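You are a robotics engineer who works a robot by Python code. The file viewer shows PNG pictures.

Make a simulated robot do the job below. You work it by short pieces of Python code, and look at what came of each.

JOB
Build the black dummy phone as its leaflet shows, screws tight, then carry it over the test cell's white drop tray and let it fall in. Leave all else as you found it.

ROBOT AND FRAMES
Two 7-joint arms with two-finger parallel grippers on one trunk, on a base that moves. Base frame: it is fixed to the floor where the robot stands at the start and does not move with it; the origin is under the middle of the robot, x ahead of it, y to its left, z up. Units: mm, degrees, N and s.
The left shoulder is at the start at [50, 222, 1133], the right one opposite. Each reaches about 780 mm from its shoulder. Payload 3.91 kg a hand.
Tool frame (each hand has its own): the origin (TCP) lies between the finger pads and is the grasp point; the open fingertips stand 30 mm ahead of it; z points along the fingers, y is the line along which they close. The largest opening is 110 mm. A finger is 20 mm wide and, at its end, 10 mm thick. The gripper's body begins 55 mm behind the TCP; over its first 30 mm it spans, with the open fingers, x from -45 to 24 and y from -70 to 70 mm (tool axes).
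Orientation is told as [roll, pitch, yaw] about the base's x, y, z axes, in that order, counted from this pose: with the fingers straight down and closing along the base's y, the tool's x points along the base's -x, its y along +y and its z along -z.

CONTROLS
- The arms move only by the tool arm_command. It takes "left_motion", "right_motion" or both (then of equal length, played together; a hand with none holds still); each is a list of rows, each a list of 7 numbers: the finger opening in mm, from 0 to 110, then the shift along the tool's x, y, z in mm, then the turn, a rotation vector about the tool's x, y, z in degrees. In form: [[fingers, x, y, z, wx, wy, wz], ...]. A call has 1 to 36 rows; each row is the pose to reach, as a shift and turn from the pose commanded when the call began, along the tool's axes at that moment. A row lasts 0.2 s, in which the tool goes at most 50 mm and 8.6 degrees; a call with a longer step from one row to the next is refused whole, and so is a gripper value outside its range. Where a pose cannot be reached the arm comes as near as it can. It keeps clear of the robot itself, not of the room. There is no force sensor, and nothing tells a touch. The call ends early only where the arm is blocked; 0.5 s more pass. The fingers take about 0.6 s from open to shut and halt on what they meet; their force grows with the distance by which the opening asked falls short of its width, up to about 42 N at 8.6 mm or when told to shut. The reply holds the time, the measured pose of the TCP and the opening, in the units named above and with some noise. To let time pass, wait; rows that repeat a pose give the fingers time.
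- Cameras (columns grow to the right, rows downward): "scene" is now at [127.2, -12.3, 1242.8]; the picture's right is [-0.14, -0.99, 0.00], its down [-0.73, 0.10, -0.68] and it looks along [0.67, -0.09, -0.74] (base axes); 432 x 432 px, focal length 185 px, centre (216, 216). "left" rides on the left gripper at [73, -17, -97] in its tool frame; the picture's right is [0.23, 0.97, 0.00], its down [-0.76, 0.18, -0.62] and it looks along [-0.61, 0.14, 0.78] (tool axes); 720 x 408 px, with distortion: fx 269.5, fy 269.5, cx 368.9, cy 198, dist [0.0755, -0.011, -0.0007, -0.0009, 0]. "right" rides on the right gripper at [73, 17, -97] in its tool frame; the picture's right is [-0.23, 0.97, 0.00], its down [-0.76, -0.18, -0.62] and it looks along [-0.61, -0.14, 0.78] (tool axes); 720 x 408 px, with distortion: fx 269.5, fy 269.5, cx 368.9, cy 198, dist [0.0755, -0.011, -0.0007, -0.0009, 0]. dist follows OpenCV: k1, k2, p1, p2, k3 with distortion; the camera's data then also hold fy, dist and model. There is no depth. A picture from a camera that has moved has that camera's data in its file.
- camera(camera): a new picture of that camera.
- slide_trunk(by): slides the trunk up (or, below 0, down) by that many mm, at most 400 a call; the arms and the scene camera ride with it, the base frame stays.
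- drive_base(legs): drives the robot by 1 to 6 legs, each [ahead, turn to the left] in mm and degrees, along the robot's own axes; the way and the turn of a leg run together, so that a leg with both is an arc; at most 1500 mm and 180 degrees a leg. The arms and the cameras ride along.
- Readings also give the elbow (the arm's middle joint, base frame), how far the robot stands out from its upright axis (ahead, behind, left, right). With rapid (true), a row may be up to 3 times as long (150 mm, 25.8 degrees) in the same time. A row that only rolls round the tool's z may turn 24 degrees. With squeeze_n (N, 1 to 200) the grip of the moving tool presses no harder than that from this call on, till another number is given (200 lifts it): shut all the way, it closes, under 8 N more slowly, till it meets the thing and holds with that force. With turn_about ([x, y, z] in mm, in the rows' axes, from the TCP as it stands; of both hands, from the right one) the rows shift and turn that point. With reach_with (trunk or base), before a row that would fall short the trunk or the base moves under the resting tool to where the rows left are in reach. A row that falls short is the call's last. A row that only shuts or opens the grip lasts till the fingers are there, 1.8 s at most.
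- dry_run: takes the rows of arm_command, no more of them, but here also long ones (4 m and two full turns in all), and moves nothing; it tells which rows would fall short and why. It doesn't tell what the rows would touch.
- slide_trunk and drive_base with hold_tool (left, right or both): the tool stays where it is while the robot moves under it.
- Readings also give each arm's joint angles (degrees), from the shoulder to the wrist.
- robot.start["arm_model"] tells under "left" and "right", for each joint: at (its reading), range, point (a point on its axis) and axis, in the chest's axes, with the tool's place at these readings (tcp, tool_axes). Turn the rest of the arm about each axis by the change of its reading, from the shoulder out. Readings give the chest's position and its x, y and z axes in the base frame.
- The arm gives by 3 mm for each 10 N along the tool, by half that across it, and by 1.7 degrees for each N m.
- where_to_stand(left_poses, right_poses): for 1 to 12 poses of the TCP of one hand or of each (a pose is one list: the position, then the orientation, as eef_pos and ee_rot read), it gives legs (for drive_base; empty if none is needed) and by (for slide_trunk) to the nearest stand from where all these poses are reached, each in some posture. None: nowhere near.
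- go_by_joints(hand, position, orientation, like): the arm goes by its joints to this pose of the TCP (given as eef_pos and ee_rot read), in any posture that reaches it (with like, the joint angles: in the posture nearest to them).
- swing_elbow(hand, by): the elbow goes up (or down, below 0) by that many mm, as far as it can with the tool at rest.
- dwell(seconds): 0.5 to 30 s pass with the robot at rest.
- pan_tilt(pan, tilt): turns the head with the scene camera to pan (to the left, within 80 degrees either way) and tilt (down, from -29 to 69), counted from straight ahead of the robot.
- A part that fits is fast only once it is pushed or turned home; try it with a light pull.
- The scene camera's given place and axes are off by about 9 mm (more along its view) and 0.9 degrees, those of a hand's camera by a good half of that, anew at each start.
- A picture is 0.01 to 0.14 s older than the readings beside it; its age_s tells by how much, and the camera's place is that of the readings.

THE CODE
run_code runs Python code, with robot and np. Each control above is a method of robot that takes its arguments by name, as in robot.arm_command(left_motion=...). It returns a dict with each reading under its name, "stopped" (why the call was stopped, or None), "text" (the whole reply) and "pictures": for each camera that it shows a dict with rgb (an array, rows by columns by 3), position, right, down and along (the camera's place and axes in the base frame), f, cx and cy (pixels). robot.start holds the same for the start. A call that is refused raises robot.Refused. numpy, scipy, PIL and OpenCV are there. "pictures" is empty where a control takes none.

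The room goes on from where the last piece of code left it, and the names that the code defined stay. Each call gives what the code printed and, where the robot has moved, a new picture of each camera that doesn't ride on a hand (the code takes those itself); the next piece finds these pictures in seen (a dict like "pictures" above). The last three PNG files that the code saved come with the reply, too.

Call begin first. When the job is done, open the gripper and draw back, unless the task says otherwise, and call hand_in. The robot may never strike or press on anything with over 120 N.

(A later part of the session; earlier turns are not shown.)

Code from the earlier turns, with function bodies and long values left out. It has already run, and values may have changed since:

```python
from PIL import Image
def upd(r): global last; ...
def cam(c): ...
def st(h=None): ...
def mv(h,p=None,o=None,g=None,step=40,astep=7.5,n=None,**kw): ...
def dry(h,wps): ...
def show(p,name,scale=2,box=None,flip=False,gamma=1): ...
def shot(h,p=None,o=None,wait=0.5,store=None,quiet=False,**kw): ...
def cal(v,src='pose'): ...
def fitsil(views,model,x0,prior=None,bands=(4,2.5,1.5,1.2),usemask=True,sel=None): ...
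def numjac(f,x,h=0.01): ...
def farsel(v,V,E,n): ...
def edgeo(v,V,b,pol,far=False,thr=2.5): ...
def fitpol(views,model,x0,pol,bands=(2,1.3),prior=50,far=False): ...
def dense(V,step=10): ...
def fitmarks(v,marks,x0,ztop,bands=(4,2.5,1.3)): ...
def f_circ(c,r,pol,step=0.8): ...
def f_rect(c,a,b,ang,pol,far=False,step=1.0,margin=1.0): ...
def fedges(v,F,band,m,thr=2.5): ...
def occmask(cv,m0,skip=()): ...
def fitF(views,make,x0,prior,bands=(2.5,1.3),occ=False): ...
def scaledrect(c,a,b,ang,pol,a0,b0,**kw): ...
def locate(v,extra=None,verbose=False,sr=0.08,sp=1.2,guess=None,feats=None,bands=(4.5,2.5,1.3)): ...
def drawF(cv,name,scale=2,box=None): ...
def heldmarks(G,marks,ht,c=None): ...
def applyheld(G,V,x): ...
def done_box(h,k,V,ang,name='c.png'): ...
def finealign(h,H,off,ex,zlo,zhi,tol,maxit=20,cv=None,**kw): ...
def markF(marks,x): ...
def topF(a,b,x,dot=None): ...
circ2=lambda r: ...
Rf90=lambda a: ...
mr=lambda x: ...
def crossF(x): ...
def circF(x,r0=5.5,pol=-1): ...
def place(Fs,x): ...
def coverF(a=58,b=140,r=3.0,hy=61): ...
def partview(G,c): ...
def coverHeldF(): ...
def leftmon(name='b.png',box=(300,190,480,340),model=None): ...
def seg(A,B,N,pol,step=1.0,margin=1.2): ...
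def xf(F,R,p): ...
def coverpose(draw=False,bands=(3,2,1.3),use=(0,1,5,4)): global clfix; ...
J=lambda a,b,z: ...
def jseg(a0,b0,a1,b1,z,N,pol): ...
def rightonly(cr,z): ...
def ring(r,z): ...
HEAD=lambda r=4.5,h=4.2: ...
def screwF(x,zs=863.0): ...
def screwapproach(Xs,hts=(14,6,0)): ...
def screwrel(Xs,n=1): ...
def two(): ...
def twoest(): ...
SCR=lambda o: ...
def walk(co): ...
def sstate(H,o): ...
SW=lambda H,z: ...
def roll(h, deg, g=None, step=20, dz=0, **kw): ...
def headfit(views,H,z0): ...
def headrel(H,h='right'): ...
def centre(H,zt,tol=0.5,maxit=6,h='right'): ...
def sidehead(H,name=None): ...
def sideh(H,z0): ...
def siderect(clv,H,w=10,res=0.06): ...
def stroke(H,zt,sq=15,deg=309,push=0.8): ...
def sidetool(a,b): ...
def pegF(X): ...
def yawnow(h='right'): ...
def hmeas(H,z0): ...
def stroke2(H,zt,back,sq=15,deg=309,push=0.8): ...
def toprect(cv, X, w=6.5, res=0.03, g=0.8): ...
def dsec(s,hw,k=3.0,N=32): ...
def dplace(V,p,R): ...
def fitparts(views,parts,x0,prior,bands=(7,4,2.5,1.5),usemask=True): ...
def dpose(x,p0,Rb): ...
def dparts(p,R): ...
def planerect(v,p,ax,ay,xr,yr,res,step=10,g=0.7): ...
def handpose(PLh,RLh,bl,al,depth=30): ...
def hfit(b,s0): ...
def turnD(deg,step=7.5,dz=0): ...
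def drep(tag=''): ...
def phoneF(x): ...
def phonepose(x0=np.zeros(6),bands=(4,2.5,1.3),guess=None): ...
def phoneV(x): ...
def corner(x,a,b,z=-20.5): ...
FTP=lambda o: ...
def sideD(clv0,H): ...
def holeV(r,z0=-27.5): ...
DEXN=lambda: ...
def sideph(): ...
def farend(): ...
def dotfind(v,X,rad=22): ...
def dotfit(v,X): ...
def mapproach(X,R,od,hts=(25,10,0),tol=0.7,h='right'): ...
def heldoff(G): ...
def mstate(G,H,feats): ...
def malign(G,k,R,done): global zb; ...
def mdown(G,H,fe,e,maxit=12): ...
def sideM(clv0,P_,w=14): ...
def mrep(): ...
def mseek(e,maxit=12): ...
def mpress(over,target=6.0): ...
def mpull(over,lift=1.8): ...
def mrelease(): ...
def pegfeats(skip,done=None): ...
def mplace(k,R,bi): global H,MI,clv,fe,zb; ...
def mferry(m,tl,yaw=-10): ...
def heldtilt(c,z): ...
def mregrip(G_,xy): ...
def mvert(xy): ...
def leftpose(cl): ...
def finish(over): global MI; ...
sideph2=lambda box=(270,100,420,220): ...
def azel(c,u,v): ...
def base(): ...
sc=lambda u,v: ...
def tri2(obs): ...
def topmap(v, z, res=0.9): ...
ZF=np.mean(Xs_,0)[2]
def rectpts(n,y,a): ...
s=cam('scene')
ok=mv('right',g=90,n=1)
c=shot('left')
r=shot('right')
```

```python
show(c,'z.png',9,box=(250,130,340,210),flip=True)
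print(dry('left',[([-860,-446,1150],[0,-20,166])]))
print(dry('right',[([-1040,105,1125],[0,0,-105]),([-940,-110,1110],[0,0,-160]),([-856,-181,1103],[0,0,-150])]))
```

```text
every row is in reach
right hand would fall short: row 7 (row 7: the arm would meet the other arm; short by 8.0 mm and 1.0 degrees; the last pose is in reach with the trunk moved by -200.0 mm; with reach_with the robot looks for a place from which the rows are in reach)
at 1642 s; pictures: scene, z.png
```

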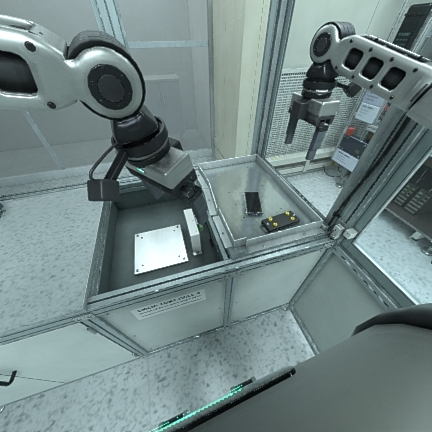

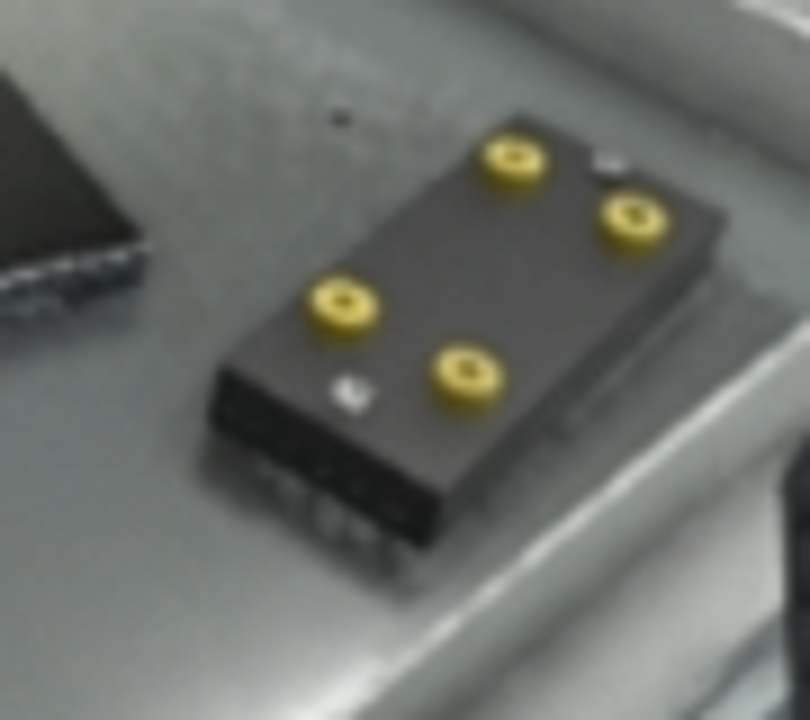

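```python
print(mv('left',[-860,-446,1150],[0,-20,166],step=30))
st()
path=[([-1040,105,1125],[0,0,-105]),([-940,-110,1110],[0,0,-160]),([-856,-181,1103],[0,0,-150])]
d=dry('right',path); print(d)
if 'every row' in d:
    for p,o in path:
        ok=mv('right',p,o,step=25,astep=6); st()
        if not ok: break
```

```text
True
left W [-859.45 -446.26 1149.6 ] rpy [  0.1 -19.8 166.1] open 109.9 q [136.1, 61.1, -113.7, 134.3, 101.3, -76.5, 54.3] elb [-661.25 -717.5  1326.8 ]
right W [-1034.9    152.23  1124.2 ] rpy [  0.3  -0.1 -90.6] open 89.9 q [96.0, 56.3, -80.2, 70.8, 88.4, -105.1, -72.6] elb [-762.8   212.78 1240.6 ]
t 1644.5 stopped None
every row is in reach
left W [-859.36 -446.22 1149.7 ] rpy [  0.2 -19.8 166. ] open 109.9 q [136.2, 60.9, -113.7, 134.3, 101.3, -76.5, 54.3] elb [-664.89 -717.5  1331.  ]
right W [-1040.75   105.89  1124.6 ] rpy [   0.1    0.1 -105. ] open 89.9 q [95.2, 52.5, -79.1, 73.8, 88.9, -105.3, -51.2] elb [-776.25  199.51 1241.2 ]
t 1645.6 stopped None
left W [-859.89 -446.22 1149.5 ] rpy [  0.2 -19.8 166. ] open 109.9 q [137.2, 60.7, -114.7, 134.1, 101.6, -76.0, 54.1] elb [-660.89 -713.94 1327.  ]
right W [-938.47 -107.57 1110.8 ] rpy [  -0.4    0.  -159.9] open 89.9 q [95.2, 39.7, -80.7, 105.9, 97.3, -101.3, 49.3] elb [-823.01  147.61 1244.8 ]
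t 1648.0 stopped None
left W [-859.86 -446.31 1149.5 ] rpy [  0.2 -19.8 166. ] open 109.9 q [137.2, 60.7, -114.7, 134.1, 101.6, -76.0, 54.1] elb [-660.89 -713.94 1327.  ]
right W [-854.49 -179.22 1102.8 ] rpy [   0.    -0.1 -149.9] open 89.9 q [94.7, 30.4, -79.3, 118.8, 100.0, -99.3, 61.8] elb [-846.5   106.53 1240.2 ]
t 1649.5 stopped None
at 1649 s; pictures: scene
```

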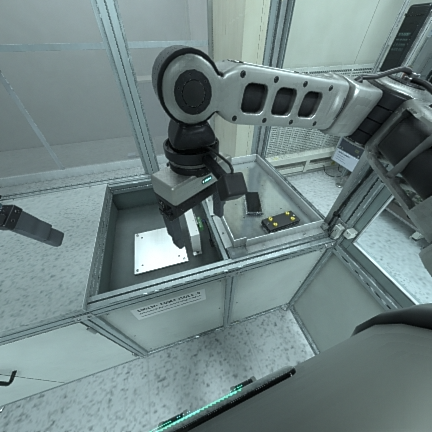

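```python
mv('right',g=110,n=1); upd(robot.dwell(seconds=2)); st()
s=cam('scene'); show(s,'s.png',6,box=(190,140,350,280))
```

```text
left W [-859.86 -446.31 1149.5 ] rpy [  0.2 -19.8 166. ] open 109.9 q [137.2, 60.7, -114.7, 134.1, 101.6, -76.0, 54.1] elb [-660.89 -713.94 1327.  ]
right W [-855.24 -176.4  1103.  ] rpy [   0.1   -0.1 -149.9] open 109.8 q [94.7, 30.4, -79.3, 118.6, 99.9, -99.3, 61.7] elb [-846.5   106.53 1240.2 ]
t 1652.0 stopped None
at 1652 s; pictures: scene, s.png
```

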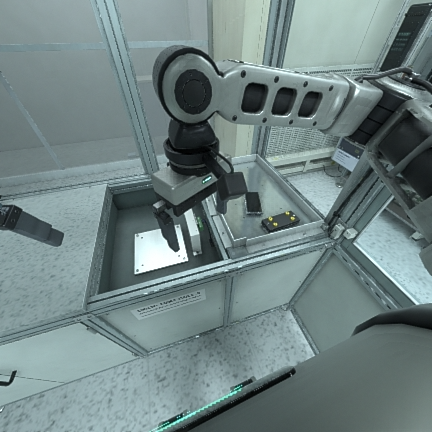

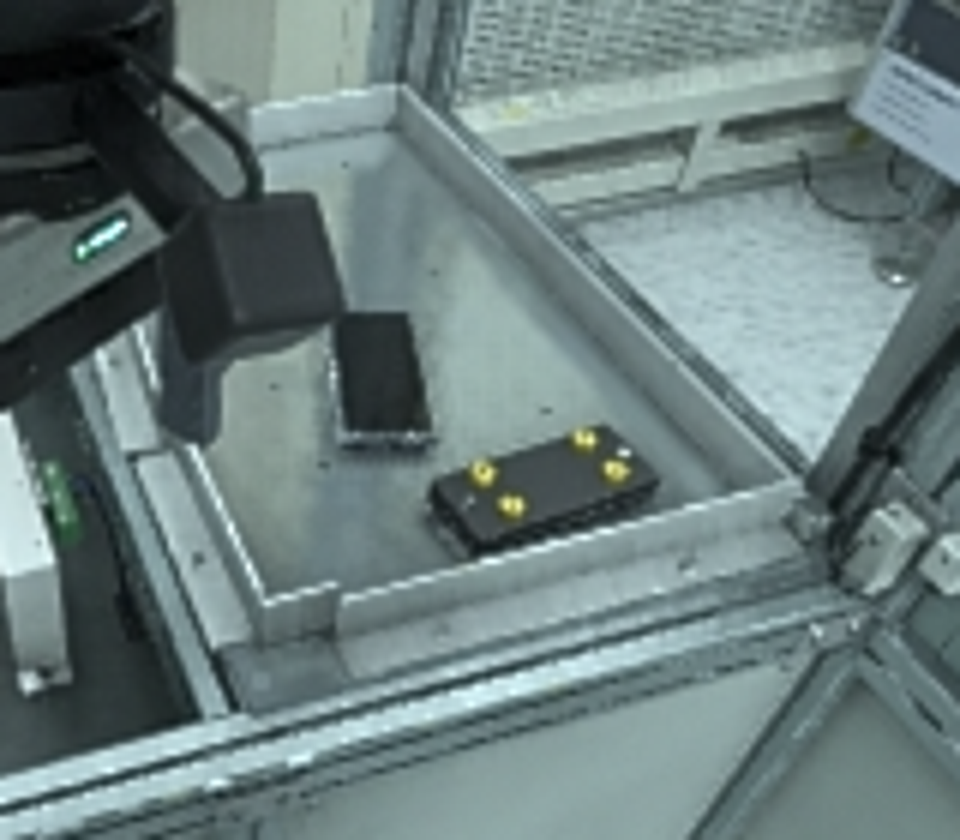

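Request:
hand_in()

```text
Handed in.
```

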